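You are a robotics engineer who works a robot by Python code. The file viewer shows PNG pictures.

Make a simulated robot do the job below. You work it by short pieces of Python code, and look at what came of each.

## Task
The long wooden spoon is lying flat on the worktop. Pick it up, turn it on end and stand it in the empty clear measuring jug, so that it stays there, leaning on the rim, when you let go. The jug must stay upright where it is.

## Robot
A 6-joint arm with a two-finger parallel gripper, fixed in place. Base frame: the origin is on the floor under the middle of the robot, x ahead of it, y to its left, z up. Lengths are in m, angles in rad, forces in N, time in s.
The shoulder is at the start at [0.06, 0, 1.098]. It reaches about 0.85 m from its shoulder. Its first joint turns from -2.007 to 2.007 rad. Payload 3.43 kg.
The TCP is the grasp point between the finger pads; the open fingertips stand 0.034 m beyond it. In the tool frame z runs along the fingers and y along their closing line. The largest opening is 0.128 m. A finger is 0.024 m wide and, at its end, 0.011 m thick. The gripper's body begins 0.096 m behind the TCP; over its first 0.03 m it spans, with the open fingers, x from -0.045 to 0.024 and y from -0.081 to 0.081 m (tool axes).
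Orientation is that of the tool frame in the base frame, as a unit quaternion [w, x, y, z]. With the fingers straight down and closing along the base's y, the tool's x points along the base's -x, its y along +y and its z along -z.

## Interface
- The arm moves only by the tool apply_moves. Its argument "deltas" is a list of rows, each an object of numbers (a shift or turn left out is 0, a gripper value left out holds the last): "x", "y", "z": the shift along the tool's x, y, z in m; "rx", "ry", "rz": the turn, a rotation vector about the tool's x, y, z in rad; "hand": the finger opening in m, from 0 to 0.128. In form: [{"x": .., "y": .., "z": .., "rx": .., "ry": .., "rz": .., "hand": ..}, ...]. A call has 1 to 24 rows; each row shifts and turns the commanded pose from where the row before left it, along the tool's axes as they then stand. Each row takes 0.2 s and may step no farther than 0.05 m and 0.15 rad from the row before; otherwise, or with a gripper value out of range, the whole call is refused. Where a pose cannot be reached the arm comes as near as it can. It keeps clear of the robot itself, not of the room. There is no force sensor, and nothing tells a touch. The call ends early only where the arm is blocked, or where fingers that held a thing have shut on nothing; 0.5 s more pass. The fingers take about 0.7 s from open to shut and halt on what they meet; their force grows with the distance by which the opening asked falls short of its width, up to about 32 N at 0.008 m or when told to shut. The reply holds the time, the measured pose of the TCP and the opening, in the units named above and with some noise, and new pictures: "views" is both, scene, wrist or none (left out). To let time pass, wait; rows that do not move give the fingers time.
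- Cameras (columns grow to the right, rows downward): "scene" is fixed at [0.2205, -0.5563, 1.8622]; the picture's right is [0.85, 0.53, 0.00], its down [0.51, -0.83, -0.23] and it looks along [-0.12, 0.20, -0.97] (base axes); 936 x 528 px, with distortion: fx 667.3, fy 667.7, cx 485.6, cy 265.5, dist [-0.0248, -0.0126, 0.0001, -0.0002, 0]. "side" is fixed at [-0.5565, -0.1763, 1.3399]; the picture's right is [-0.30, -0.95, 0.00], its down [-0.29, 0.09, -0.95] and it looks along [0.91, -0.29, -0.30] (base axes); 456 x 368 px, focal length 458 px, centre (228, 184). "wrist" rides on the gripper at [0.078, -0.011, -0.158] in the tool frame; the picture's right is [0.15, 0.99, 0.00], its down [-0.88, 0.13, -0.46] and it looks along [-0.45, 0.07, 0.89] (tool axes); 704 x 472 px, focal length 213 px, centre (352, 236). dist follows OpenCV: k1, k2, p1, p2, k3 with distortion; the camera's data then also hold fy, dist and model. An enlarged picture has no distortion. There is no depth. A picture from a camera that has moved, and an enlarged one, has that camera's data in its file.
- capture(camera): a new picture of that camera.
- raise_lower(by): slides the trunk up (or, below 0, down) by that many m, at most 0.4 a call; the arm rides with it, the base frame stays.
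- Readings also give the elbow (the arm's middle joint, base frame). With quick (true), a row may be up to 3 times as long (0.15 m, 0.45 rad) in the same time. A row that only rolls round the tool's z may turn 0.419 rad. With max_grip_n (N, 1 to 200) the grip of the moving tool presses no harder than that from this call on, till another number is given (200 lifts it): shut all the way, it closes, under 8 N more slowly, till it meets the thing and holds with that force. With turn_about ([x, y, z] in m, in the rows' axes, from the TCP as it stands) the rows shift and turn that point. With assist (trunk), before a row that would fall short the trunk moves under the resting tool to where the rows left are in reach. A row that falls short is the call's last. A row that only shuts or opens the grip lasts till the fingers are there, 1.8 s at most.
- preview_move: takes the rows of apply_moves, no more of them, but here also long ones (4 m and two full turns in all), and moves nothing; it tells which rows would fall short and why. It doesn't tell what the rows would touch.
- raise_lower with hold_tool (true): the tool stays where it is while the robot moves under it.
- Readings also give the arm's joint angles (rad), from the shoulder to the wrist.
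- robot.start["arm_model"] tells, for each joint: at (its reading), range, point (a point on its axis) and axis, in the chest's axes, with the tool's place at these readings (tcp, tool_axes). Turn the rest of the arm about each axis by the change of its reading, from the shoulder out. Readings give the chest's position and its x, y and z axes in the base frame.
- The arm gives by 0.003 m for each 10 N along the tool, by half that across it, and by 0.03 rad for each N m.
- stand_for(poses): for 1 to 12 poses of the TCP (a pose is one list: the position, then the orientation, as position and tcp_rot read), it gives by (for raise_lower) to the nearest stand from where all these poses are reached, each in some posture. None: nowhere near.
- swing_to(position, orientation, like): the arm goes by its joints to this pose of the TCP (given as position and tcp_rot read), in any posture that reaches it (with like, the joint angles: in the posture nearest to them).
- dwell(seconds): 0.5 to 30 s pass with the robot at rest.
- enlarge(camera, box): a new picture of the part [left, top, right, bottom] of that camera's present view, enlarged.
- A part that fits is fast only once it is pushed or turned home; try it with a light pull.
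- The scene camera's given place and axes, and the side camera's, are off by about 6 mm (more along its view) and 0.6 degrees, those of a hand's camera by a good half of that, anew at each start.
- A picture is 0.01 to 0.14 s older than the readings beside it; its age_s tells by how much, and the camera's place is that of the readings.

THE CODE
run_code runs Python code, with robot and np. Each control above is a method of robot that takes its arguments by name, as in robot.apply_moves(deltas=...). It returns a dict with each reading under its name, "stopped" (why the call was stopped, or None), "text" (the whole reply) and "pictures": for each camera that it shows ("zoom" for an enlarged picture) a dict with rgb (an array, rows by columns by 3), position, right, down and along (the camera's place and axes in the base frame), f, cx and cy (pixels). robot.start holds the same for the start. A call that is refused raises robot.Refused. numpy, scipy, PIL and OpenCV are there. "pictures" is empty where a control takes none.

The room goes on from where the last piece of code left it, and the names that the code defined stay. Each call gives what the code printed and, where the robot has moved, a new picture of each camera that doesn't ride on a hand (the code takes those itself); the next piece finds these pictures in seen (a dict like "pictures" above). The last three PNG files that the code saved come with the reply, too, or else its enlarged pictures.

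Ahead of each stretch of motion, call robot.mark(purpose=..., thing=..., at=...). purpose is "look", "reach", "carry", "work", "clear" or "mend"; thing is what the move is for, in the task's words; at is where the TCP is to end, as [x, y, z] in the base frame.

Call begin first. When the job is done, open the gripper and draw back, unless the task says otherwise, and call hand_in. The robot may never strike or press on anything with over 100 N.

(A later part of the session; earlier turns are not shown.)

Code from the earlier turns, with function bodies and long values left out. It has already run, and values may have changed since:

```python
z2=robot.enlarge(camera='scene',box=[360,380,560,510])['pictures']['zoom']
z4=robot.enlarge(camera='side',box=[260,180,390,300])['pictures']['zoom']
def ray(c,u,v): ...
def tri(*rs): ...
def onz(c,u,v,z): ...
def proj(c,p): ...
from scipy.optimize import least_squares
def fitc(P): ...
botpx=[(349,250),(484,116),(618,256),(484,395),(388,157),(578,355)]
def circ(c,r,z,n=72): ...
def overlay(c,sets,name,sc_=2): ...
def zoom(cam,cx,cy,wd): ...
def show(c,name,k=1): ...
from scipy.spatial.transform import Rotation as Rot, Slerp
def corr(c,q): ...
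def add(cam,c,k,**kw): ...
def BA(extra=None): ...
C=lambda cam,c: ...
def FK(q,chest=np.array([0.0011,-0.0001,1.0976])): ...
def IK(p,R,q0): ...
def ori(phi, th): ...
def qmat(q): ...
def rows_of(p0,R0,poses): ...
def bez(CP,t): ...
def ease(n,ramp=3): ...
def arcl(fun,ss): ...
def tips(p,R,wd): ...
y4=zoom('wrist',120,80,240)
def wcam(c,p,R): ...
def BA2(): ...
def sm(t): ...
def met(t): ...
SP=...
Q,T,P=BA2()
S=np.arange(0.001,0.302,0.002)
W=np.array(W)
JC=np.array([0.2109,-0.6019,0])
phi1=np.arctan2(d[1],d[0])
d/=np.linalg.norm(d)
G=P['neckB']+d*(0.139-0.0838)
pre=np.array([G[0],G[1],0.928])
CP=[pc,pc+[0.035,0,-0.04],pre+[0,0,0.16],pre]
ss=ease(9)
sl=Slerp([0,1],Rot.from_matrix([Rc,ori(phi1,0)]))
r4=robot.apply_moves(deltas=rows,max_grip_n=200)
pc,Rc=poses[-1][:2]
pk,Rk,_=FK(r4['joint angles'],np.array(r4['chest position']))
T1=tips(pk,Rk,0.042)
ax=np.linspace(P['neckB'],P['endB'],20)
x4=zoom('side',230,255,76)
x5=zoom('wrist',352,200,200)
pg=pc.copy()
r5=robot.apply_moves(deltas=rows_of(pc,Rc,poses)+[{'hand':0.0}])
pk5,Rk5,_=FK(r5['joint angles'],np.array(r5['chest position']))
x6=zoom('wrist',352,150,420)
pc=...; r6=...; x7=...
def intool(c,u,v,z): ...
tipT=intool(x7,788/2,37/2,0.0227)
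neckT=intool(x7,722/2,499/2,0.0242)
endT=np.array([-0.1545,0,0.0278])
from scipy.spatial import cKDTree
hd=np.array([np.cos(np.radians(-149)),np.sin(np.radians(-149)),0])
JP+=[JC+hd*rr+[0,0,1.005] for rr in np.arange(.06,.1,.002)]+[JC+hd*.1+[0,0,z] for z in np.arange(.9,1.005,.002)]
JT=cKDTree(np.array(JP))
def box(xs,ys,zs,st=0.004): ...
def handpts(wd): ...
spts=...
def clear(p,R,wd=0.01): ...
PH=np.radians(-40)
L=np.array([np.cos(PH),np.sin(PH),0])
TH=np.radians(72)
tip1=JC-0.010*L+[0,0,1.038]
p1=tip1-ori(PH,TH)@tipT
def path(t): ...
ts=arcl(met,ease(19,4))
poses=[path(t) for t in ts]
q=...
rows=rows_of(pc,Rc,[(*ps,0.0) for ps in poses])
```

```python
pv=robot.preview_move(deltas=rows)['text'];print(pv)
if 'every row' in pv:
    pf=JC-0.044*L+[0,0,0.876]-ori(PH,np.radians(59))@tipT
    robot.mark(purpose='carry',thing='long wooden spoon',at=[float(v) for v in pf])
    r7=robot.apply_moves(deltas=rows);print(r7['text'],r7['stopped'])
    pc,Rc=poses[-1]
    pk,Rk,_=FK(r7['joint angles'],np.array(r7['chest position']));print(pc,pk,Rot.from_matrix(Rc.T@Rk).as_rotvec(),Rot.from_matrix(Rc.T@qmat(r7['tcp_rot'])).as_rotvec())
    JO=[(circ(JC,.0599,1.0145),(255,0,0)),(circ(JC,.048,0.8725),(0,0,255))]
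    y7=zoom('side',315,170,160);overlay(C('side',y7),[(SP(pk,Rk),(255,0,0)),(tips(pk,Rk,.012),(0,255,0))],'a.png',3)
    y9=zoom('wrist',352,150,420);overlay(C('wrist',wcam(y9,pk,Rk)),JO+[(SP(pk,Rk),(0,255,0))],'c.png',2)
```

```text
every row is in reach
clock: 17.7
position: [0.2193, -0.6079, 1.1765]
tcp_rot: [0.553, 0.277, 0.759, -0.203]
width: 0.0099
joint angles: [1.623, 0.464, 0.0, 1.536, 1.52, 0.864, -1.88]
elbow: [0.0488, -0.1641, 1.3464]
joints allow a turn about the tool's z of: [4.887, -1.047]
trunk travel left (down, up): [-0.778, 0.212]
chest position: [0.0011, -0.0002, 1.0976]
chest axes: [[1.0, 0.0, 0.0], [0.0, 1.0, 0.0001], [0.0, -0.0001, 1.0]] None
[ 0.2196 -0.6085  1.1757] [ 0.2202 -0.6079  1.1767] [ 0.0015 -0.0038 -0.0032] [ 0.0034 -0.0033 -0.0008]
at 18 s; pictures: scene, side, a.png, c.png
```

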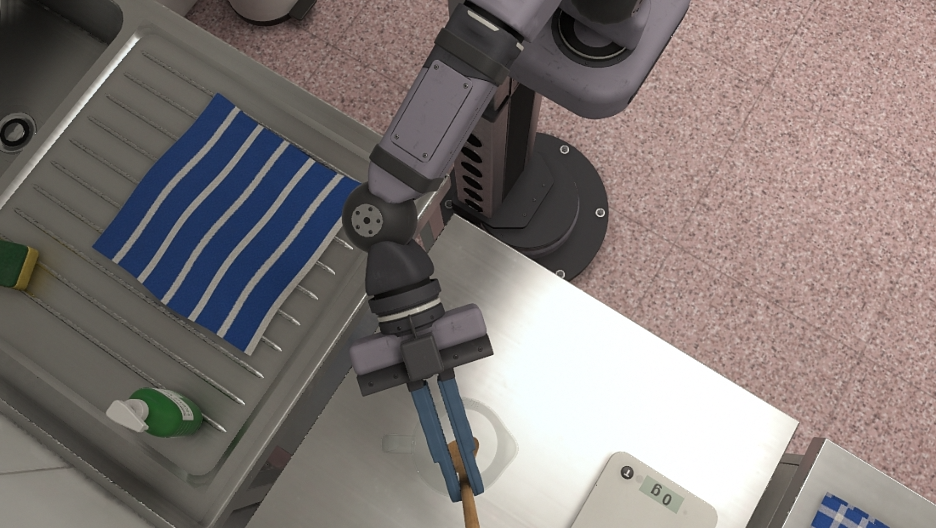

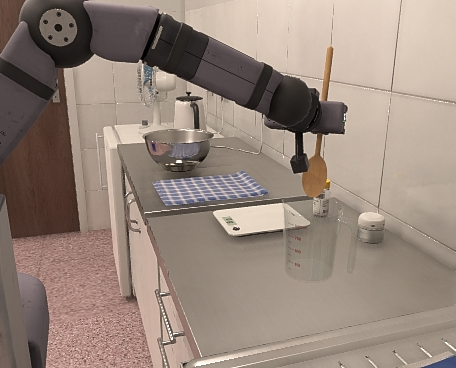

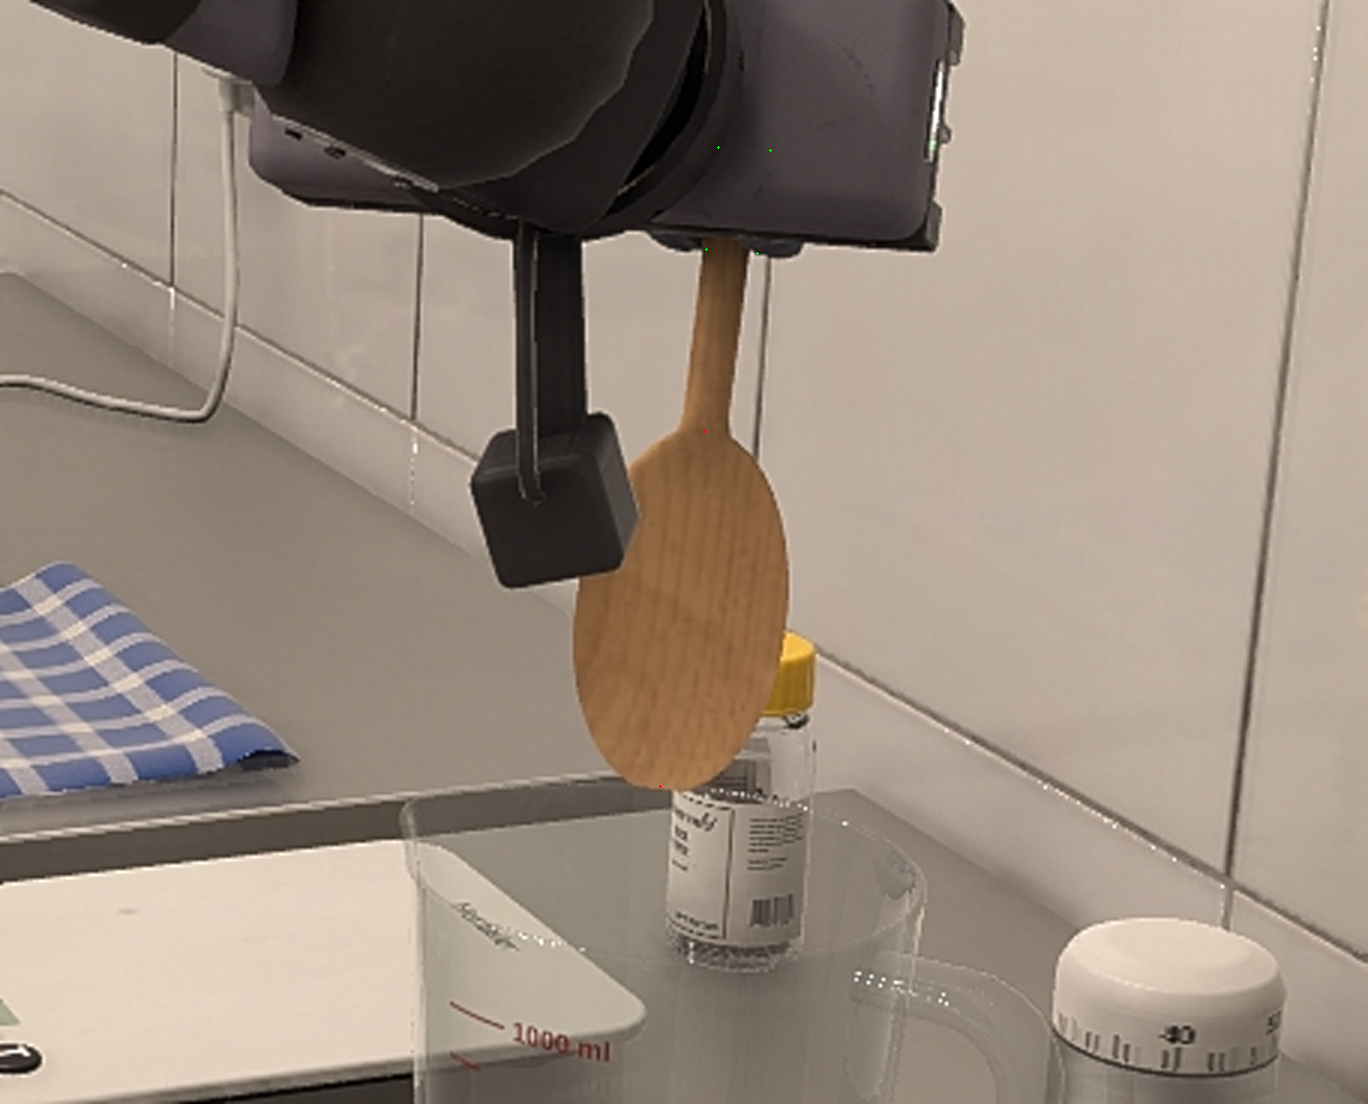

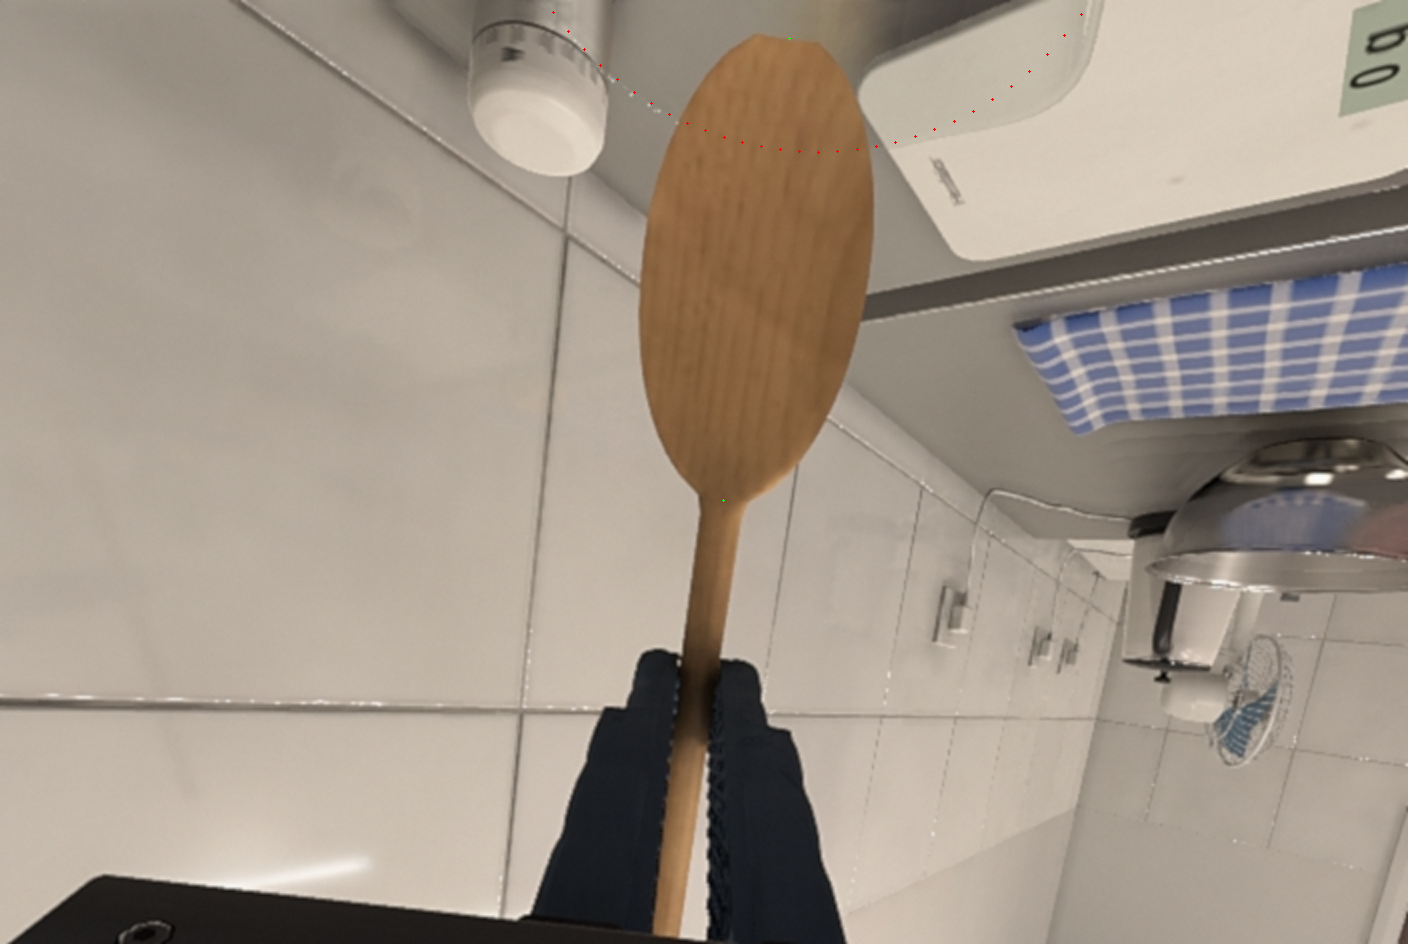

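```python
cy4=C('wrist',wcam(y4,*T[1]))
pp=[(cy4,u/2,v/2) for u,v in[(862,450),(855,370),(800,190),(725,70),(850,555),(790,630),(660,668),(520,630),(400,555),(285,440),(195,320)]]+[(C('scene',z2),*p) for p in botpx]+[(C('side',z4),570/3,925/3),(C('side',z4),520/3,730/3)]
res=least_squares(lambda x:[np.linalg.norm(onz(c,u,v,x[3])[:2]-x[:2])-x[2] for c,u,v in pp],[.211,-.602,.048,.873]);print(res.x,res.fun)
THF=np.radians(59.3);tipf=JC-0.0425*L+[0,0,0.8758]
def path(t):
    tp=bez([tip1,tip1+[0,0,-0.06]-0.006*L,tipf+[0,0,0.05]+0.014*L,tipf],t)
    R=ori(PH,TH+(THF-TH)*sm(t/.95));return tp-R@tipT,R
ss=np.cumsum([.5,1,1.3,1.3,1.3,1.2,1,.75,.5,.3,.15]);ss/=ss[-1]
poses=[path(t) for t in arcl(met,ss)]
q=r7['joint angles']
for p,R in poses:
    q,e=IK(p,R,q);print(p+R@tipT,clear(p,R),q.round(2),round(e,4))
rows=rows_of(pc,Rc,[(*ps,0.0) for ps in poses])
```

```text
[ 0.211  -0.6017  0.0477  0.8741] [-0.0004 -0.0004  0.0007  0.0006  0.0004 -0.      0.0002  0.0003  0.0003
 -0.0003  0.0002  0.0003  0.     -0.0001  0.0004  0.0004  0.0004 -0.0016
 -0.0014]
[ 0.2024 -0.5948  1.028 ] [0.0453, 0.1297, 0.1305, 1.0275] [ 1.63  0.48  0.    1.55  1.53  0.86 -1.9 ] 0.0
[ 0.2006 -0.5932  1.0087] [0.0376, 0.1099, 0.1199, 1.0082] [ 1.62  0.5   0.    1.57  1.55  0.86 -1.95] 0.0
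[ 0.1978 -0.5909  0.9858] [0.0333, 0.0855, 0.1097, 0.9851] [ 1.62  0.53  0.    1.58  1.54  0.84 -1.97] 0.0
[ 0.1949 -0.5885  0.9647] [0.0307, 0.0623, 0.1024, 0.9638] [ 1.61  0.56  0.    1.57  1.52  0.81 -1.97] 0.0
[ 0.1916 -0.5857  0.9442] [0.0267, 0.04, 0.0864, 0.9431] [ 1.6   0.59  0.    1.57  1.49  0.78 -1.96] 0.0
[ 0.1882 -0.5829  0.925 ] [0.0215, 0.0215, 0.0696, 0.9238] [ 1.59  0.62  0.    1.56  1.47  0.76 -1.96] 0.0
[ 0.185  -0.5802  0.908 ] [0.0162, 0.0126, 0.0549, 0.9066] [ 1.58  0.64  0.    1.56  1.46  0.74 -1.97] 0.0
[ 0.1822 -0.5778  0.8942] [0.0118, 0.0072, 0.0439, 0.8928] [ 1.58  0.66  0.    1.57  1.47  0.73 -2.  ] 0.0
[ 0.1802 -0.5762  0.8846] [0.0086, 0.0081, 0.0374, 0.8832] [ 1.59  0.68  0.    1.58  1.5   0.73 -2.03] 0.0
[ 0.179  -0.5751  0.8787] [0.0066, 0.0092, 0.0345, 0.8773] [ 1.59  0.68  0.    1.59  1.51  0.73 -2.05] 0.0
[ 0.1783 -0.5746  0.8758] [0.0056, 0.0096, 0.0333, 0.8744] [ 1.59  0.69  0.    1.59  1.52  0.73 -2.07] 0.0
at 18 s; pictures: none, as the robot has not moved
```

```python
robot.mark(purpose='carry',thing='long wooden spoon',at=[float(v) for v in poses[-1][0]])
r8=robot.apply_moves(deltas=rows);print(r8['text'],r8['stopped'])
pc,Rc=poses[-1]
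pk,Rk,_=FK(r8['joint angles'],np.array(r8['chest position']));print(pc,pk,Rot.from_matrix(Rc.T@Rk).as_rotvec(),clear(pk,Rk),clear(pk,Rk,.022))
JO=[(circ(JC,.0599,1.0145),(255,0,0)),(circ(JC,.0477,0.874),(0,0,255))]
y7=zoom('side',315,230,140);overlay(C('side',y7),JO+[(SP(pk,Rk),(0,255,0))],'a.png',3)
y8=zoom('scene',470,455,240);overlay(C('scene',y8),JO,'b.png',1.5)
y9=zoom('wrist',352,150,420);overlay(C('wrist',wcam(y9,pk,Rk)),JO+[(SP(pk,Rk),(0,255,0))],'c.png',2)
```

```text
clock: 20.4
position: [0.2151, -0.6065, 1.0074]
tcp_rot: [0.466, 0.297, 0.816, -0.17]
width: 0.0099
joint angles: [1.593, 0.684, 0.0, 1.595, 1.518, 0.738, -2.065]
elbow: [0.0558, -0.2139, 1.3033]
joints allow a turn about the tool's z of: [5.061, -0.873]
trunk travel left (down, up): [-0.778, 0.212]
chest position: [0.0011, -0.0001, 1.0976]
chest axes: [[1.0, 0.0, 0.0], [0.0, 1.0, 0.0], [0.0, 0.0, 1.0]] None
[ 0.2175 -0.6067  1.0056] [ 0.2163 -0.6067  1.0077] [-0.     -0.0027 -0.0008] [0.0052, 0.0108, 0.0352, 0.8763] [0.0052, 0.0083, 0.0352, 0.8763]
at 20 s; pictures: scene, side, a.png, b.png, c.png
```

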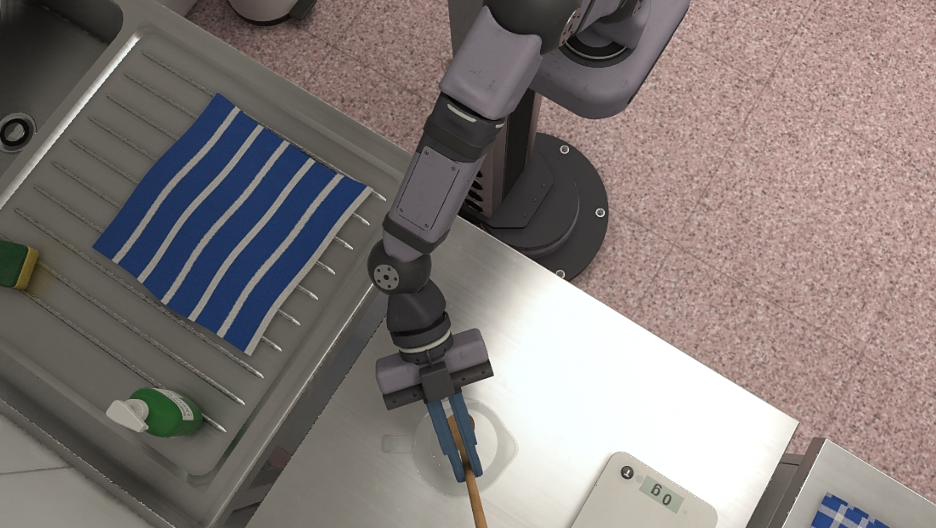

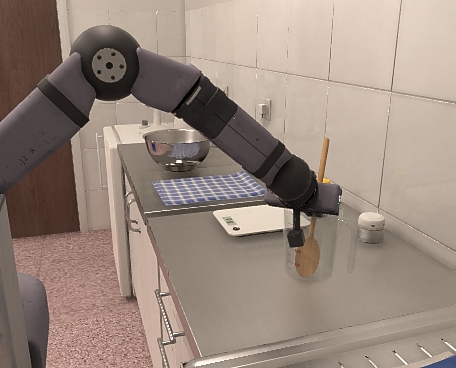

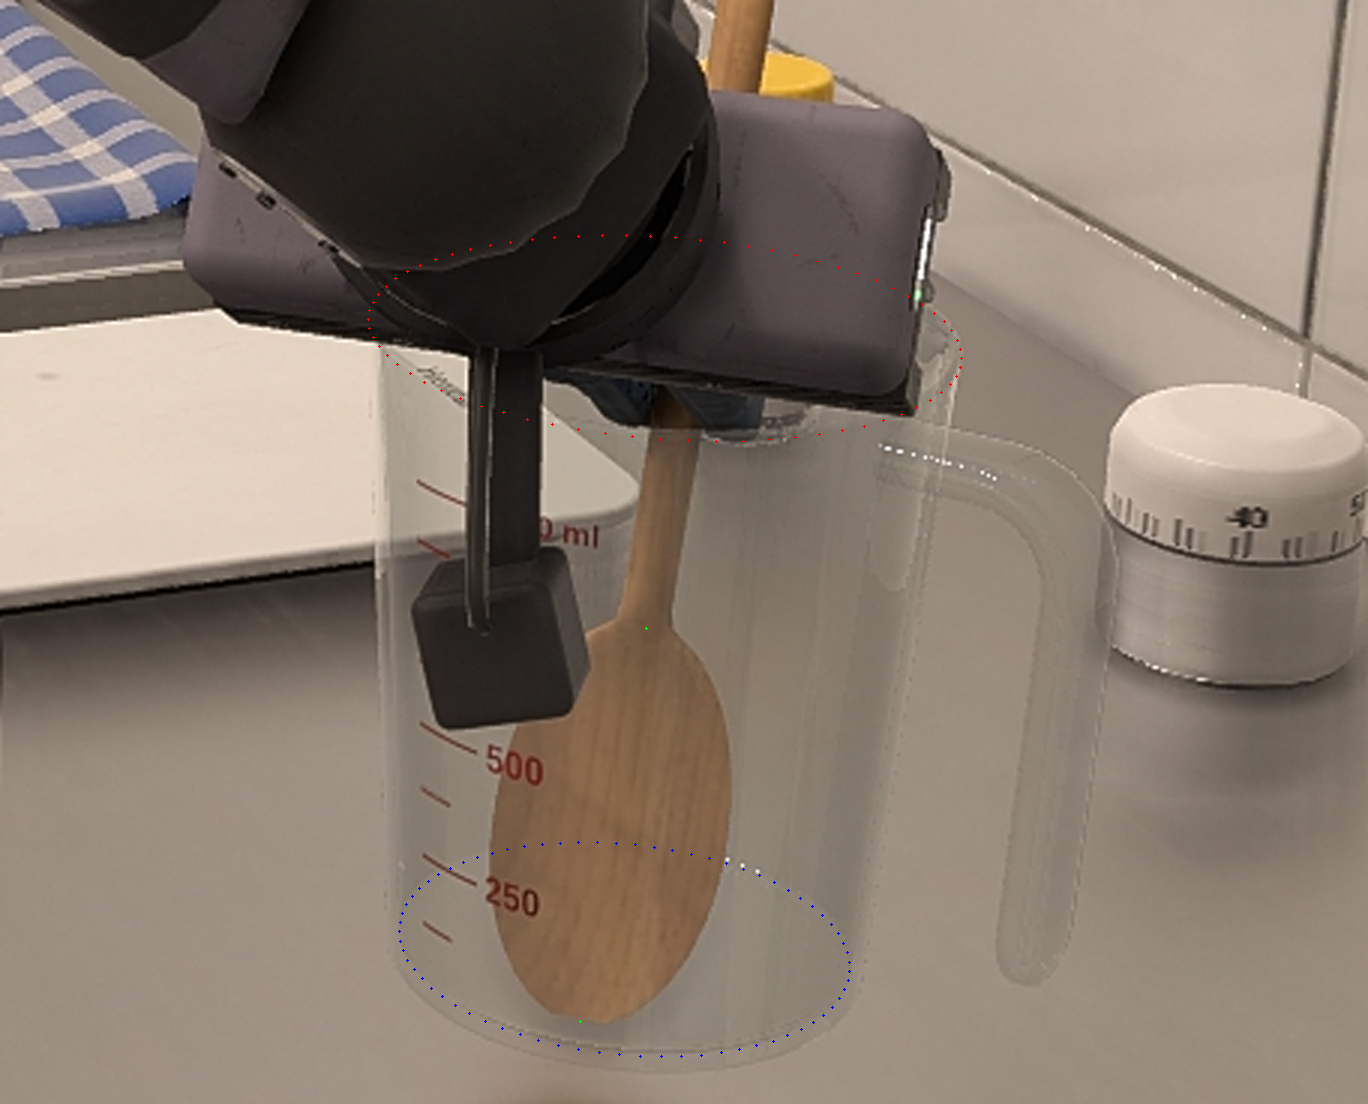

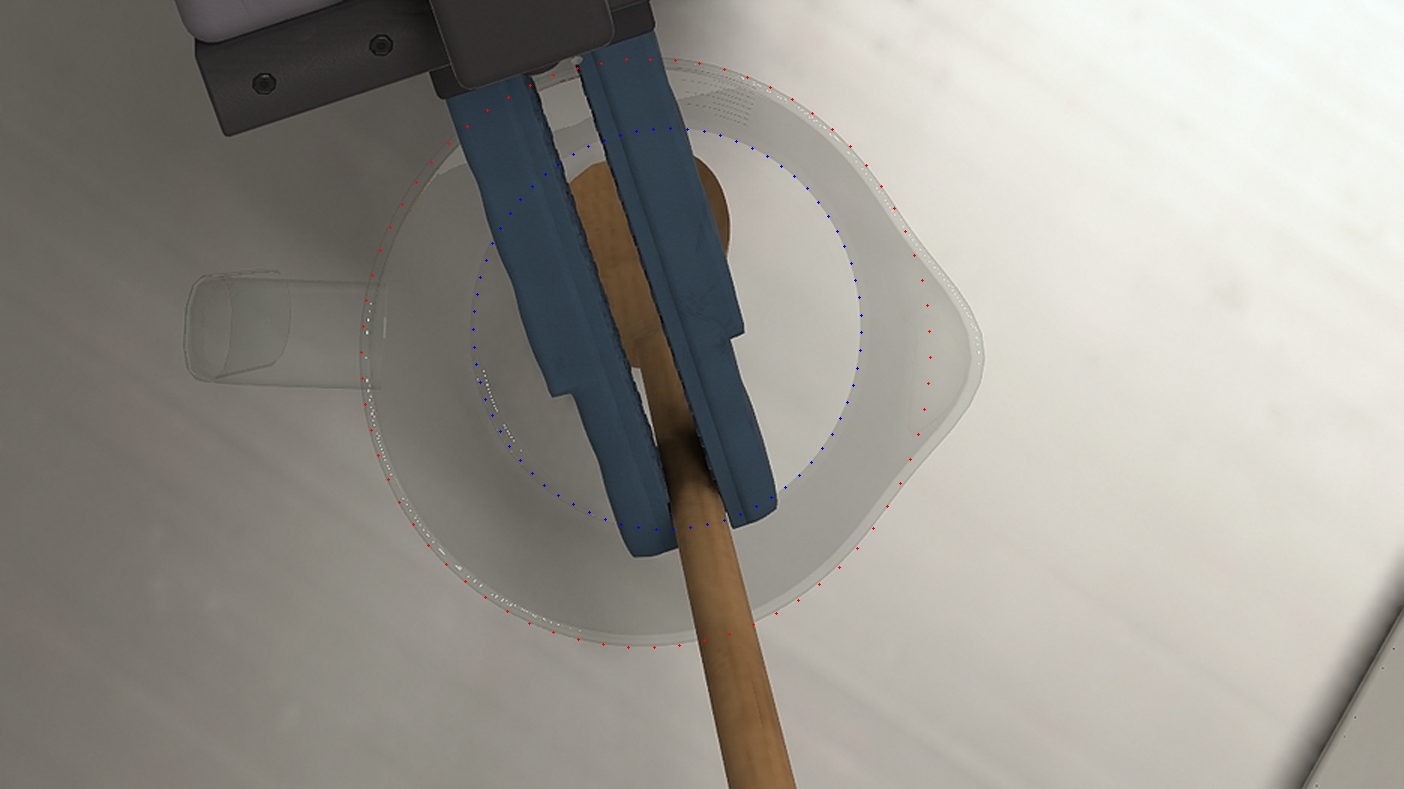

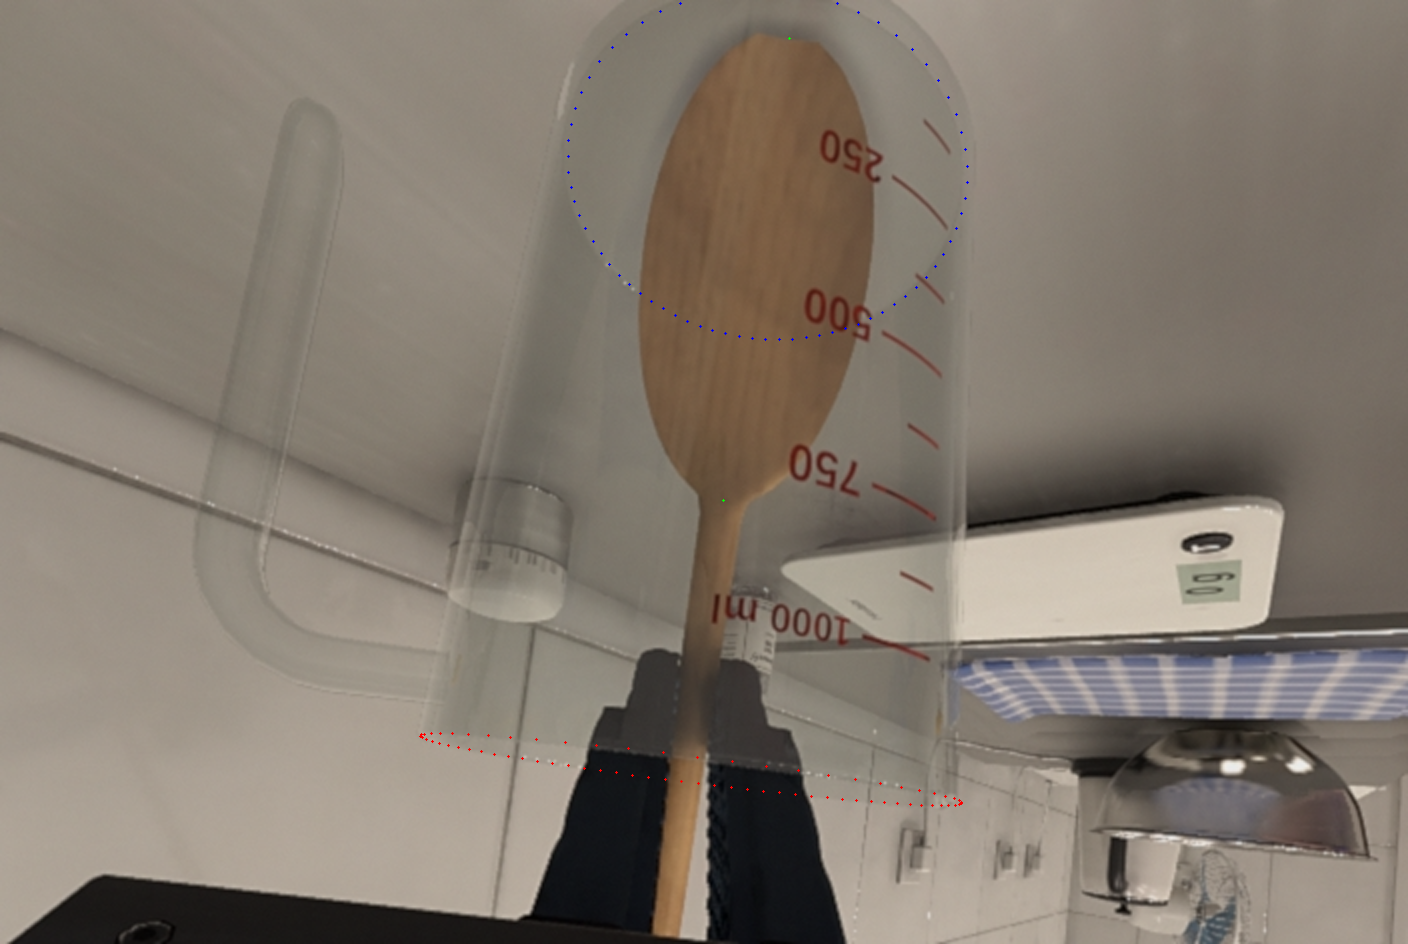

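```python
pn=pc+[0,0,-0.0015]
robot.mark(purpose='carry',thing='long wooden spoon',at=[float(v) for v in pn])
robot.apply_moves(deltas=rows_of(pc,Rc,[(pn,Rc,0.0)]));pc=pn
pout=pc-0.13*L+[0,0,0.16]
robot.mark(purpose='clear',thing='long wooden spoon',at=[float(v) for v in pout])
r9=robot.apply_moves(deltas=[{'hand':0.023}]);print(r9['text'])
pk,Rk,_=FK(r9['joint angles'],np.array(r9['chest position']));print(pk,clear(pk,Rk,.023))
y8=zoom('scene',470,455,240);overlay(C('scene',y8),JO,'b.png',1.5)
y9=zoom('wrist',352,150,420);overlay(C('wrist',wcam(y9,pk,Rk)),JO+[(SP(pk,Rk),(0,255,0))],'c.png',2)
CP=[pc,pc-0.04*L+[0,0,0.04],pout]
poses=[(bez(CP,t),Rc,h) for t,h in zip(arcl(lambda t:bez(CP,t),ease(8)),[.023,.023,.023,.035,.06,.09,.115,.128])]
for p,R,h in poses:print(p,clear(p+pk-pc,R,h)[1:3])
```

```text
clock: 21.4
position: [0.2156, -0.6072, 1.0042]
tcp_rot: [0.467, 0.296, 0.816, -0.169]
width: 0.0229
joint angles: [1.593, 0.689, 0.0, 1.595, 1.524, 0.738, -2.073]
elbow: [0.0594, -0.2175, 1.3047]
joints allow a turn about the tool's z of: [5.061, -0.873]
trunk travel left (down, up): [-0.778, 0.212]
chest position: [0.0011, -0.0001, 1.0976]
chest axes: [[1.0, 0.0, 0.0], [0.0, 1.0, 0.0], [0.0, 0.0, 1.0]]
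[ 0.2163 -0.6069  1.0054] [0.0052, 0.0071, 0.0338, 0.874]
[ 0.2132 -0.6032  1.0097] [0.0091, 0.0417]
[ 0.2023 -0.594   1.0253] [0.0147, 0.0626]
[ 0.1852 -0.5796  1.0515] [0.0289, 0.0966]
[ 0.1661 -0.5636  1.0823] [0.0425, 0.1361]
[ 0.1473 -0.5479  1.1135] [0.0728, 0.1755]
[ 0.1313 -0.5344  1.1408] [0.1053, 0.2098]
[ 0.1216 -0.5262  1.1577] [0.1273, 0.2309]
[ 0.1179 -0.5232  1.1641] [0.1362, 0.2388]
at 21 s; pictures: scene, side, b.png, c.png
```

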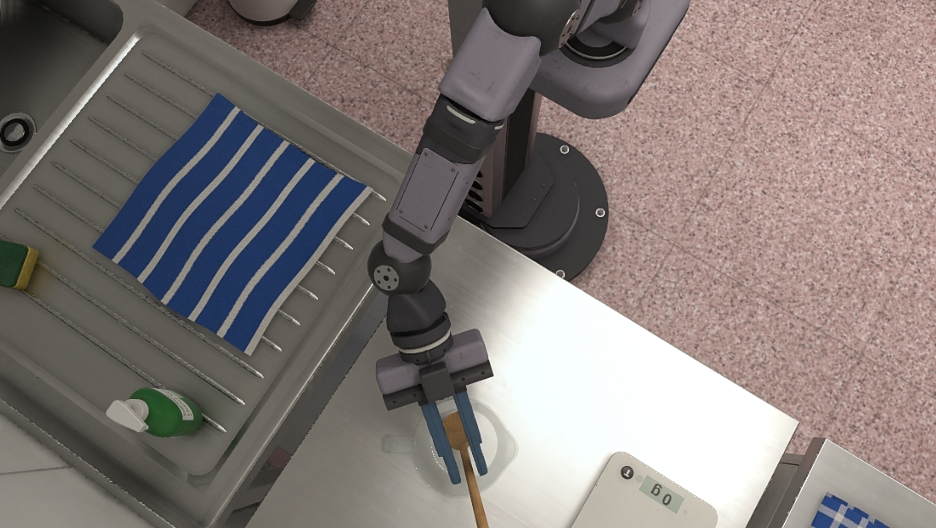

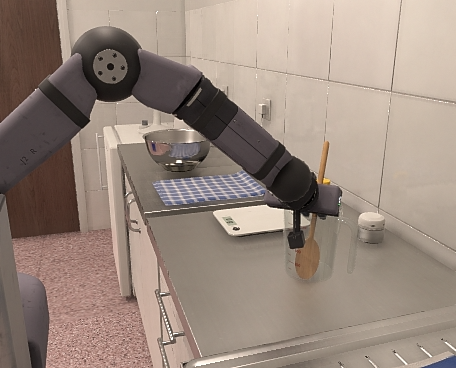

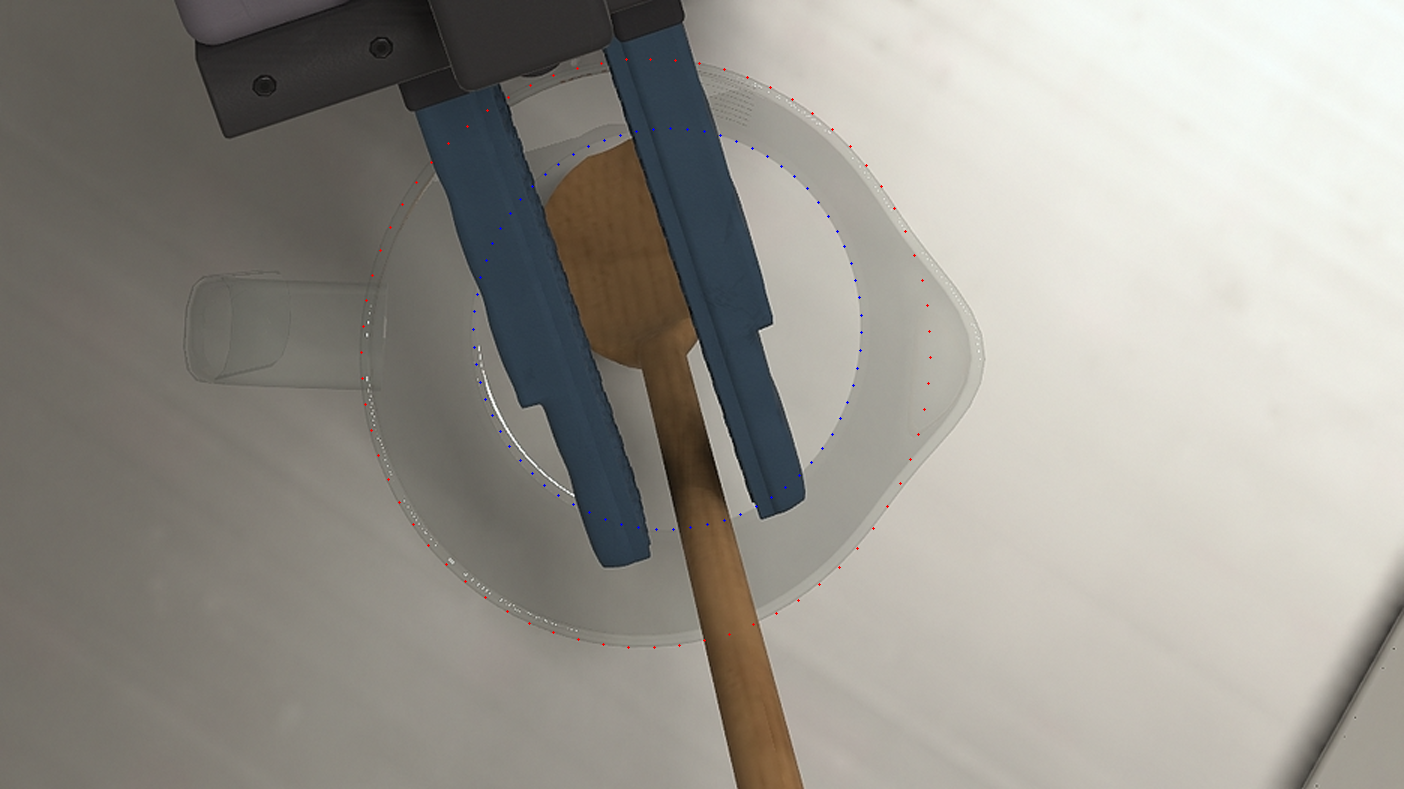

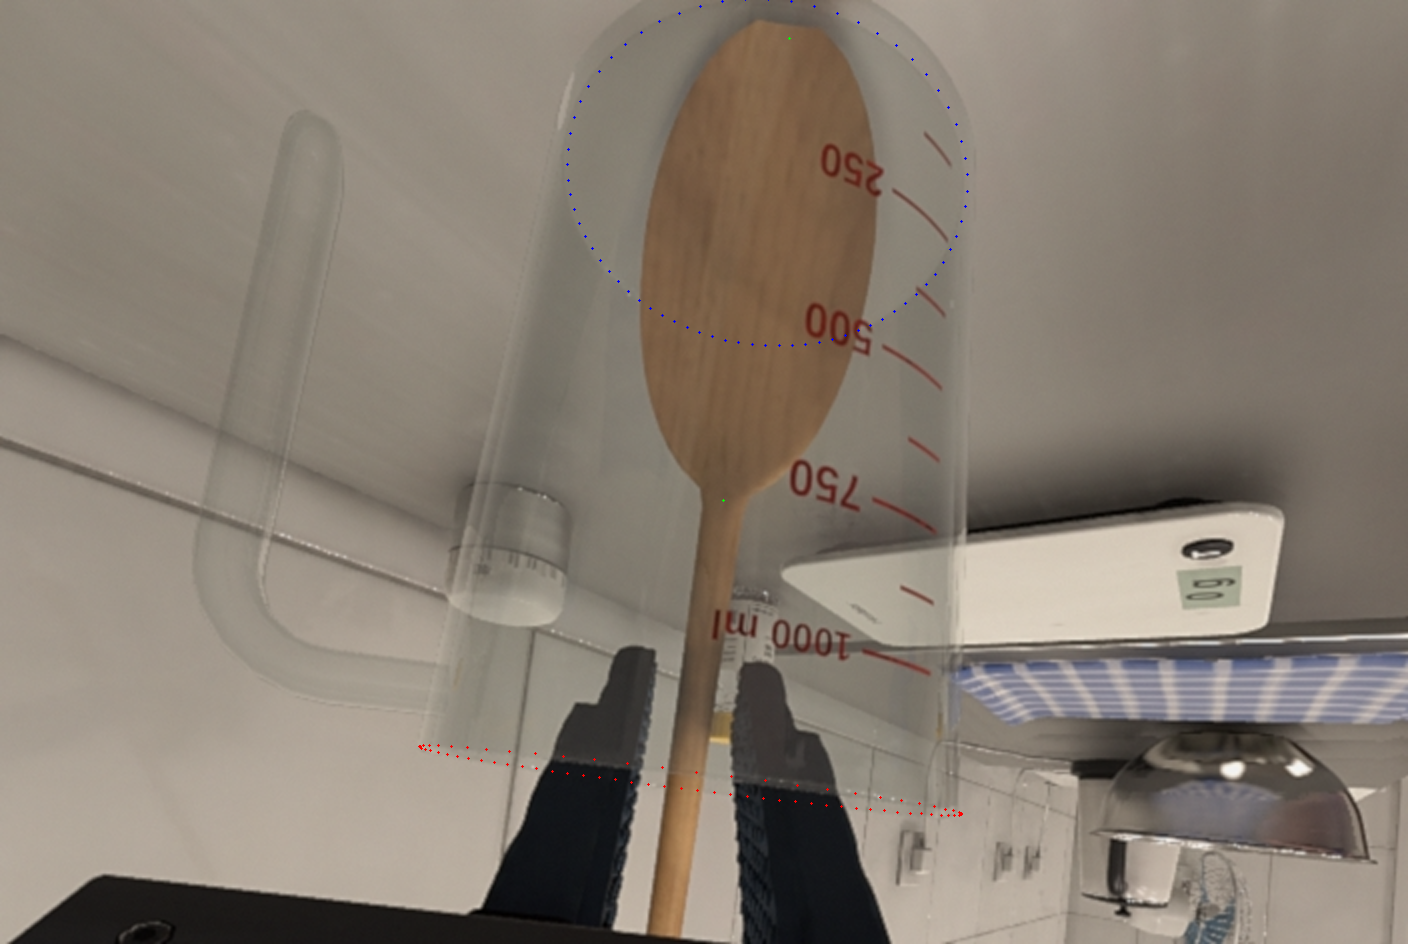

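```python
pout=pc-0.11*L+[0,0,0.16]
CP=[pc,pc-0.04*L+[0,0,0.042],pout]
poses=[(bez(CP,t),Rc,h) for t,h in zip(arcl(lambda t:bez(CP,t),ease(8)),[.023,.023,.023,.035,.06,.09,.115,.128])]
q=r9['joint angles']
for p,R,h in poses:
    q,e=IK(p,R,q);print(clear(p,R,h)[1:3],q.round(2),round(e,4))
rows=rows_of(pc,Rc,poses)
pv=robot.preview_move(deltas=rows)['text'];print(pv)
if 'every row' in pv:
    robot.mark(purpose='clear',thing='long wooden spoon',at=[float(v) for v in pout])
    r10=robot.apply_moves(deltas=rows);print(r10['text'],r10['stopped'])
    y7=zoom('side',315,212,200);overlay(C('side',y7),JO,'a.png',3)
    y8=zoom('scene',470,455,240);overlay(C('scene',y8),JO,'b.png',1.5)
```

```text
[0.0084, 0.0398] [ 1.6   0.67  0.    1.61  1.51  0.74 -2.06] 0.0
[0.0144, 0.0593] [ 1.62  0.62  0.    1.64  1.48  0.76 -2.04] 0.0
[0.0291, 0.0912] [ 1.66  0.54  0.    1.68  1.42  0.79 -1.98] 0.0
[0.0428, 0.1282] [ 1.7   0.46  0.    1.7   1.35  0.83 -1.91] 0.0
[0.0703, 0.1652] [ 1.74  0.38  0.    1.71  1.27  0.89 -1.83] 0.0
[0.0998, 0.1973] [ 1.77  0.32  0.    1.7   1.21  0.94 -1.76] 0.0
[0.1202, 0.2171] [ 1.79  0.29  0.    1.69  1.18  0.97 -1.72] 0.0
[0.1285, 0.2245] [ 1.8   0.27  0.    1.68  1.17  0.99 -1.7 ] 0.0
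every row is in reach
clock: 23.4
position: [0.1311, -0.5359, 1.1639]
tcp_rot: [0.464, 0.297, 0.817, -0.17]
width: 0.1277
joint angles: [1.801, 0.271, 0.0, 1.682, 1.164, 0.984, -1.7]
elbow: [0.0349, -0.1111, 1.3756]
joints allow a turn about the tool's z of: [4.712, -1.222]
trunk travel left (down, up): [-0.778, 0.212]
chest position: [0.0011, -0.0002, 1.0976]
chest axes: [[1.0, 0.0, 0.0], [0.0, 1.0, 0.0001], [0.0, -0.0001, 1.0]] None
at 23 s; pictures: scene, side, a.png, b.png
```

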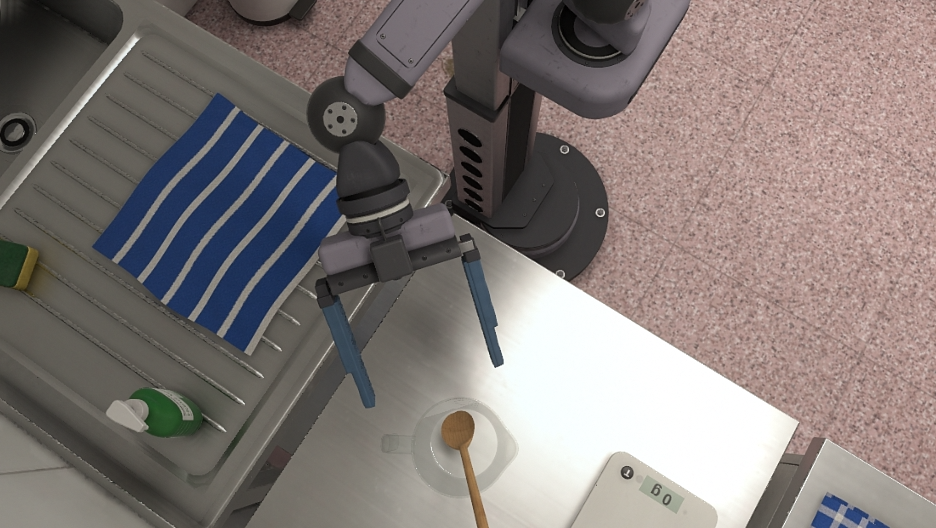

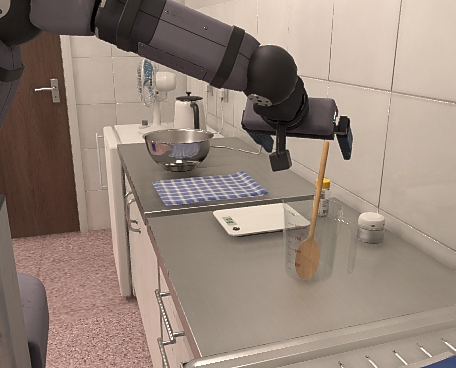

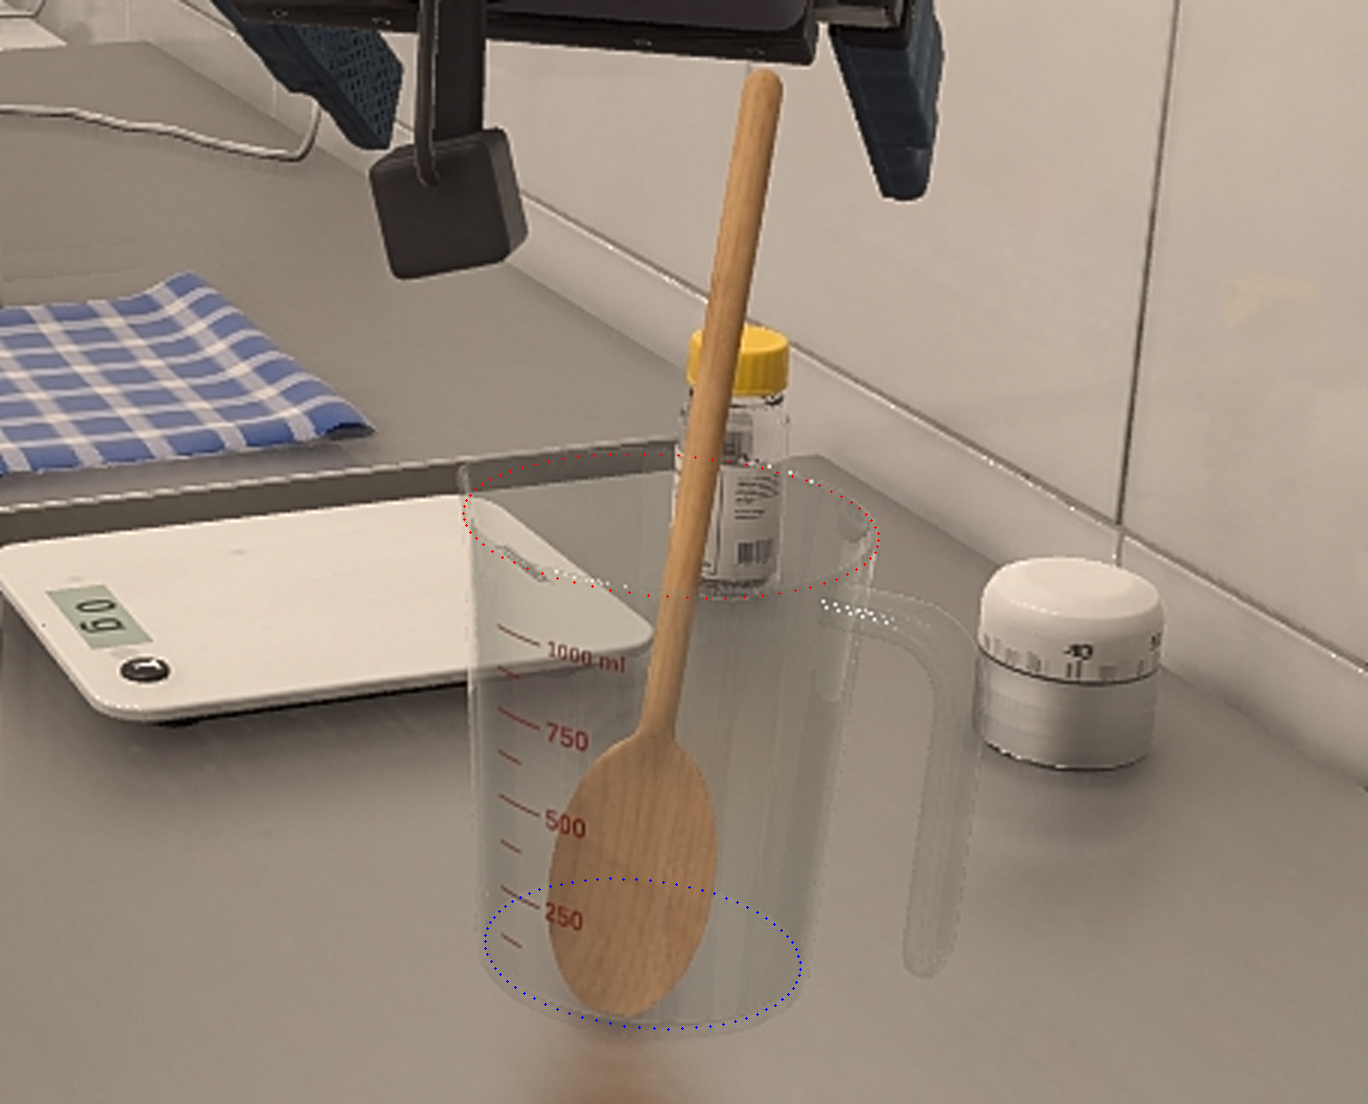

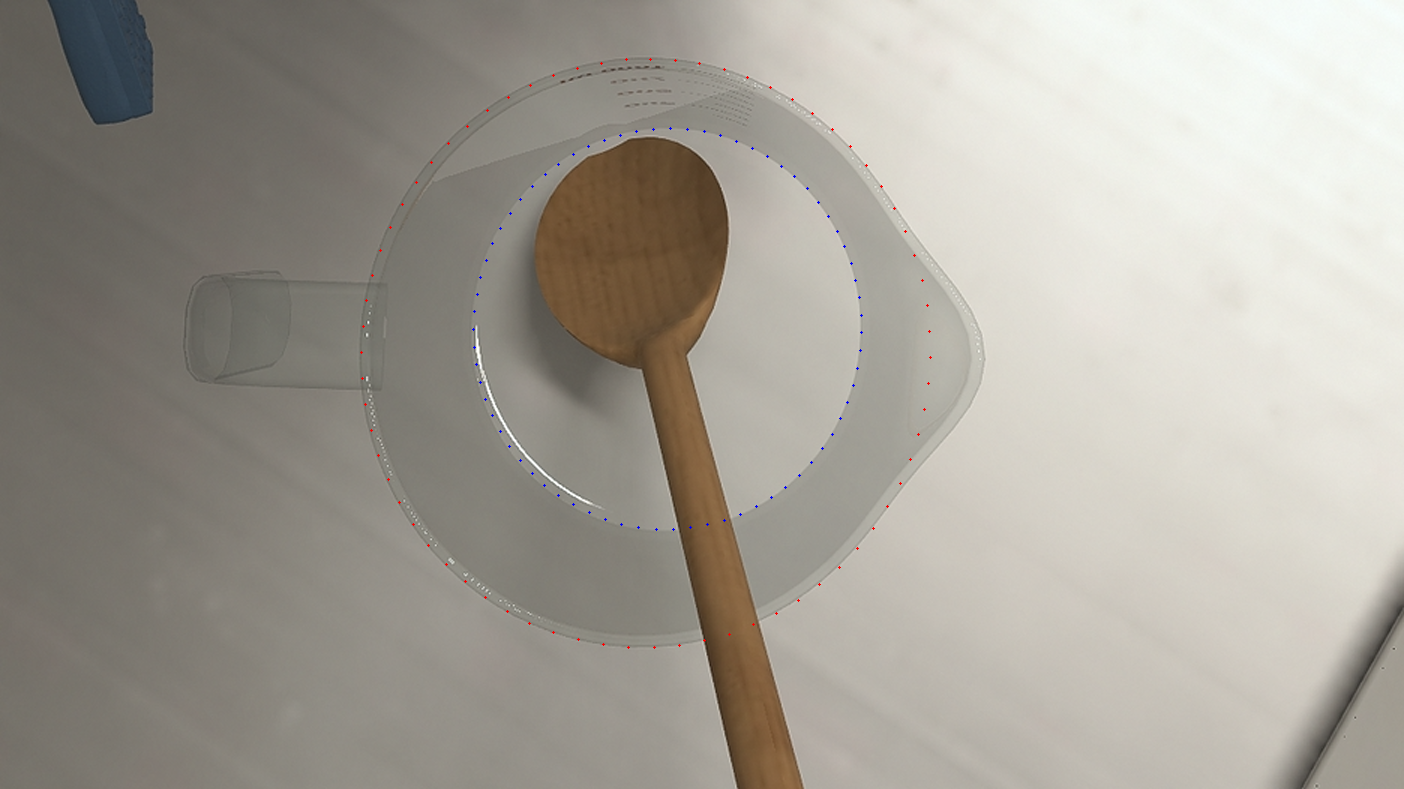

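Request:
hand_in()

```text
Handed in.
```

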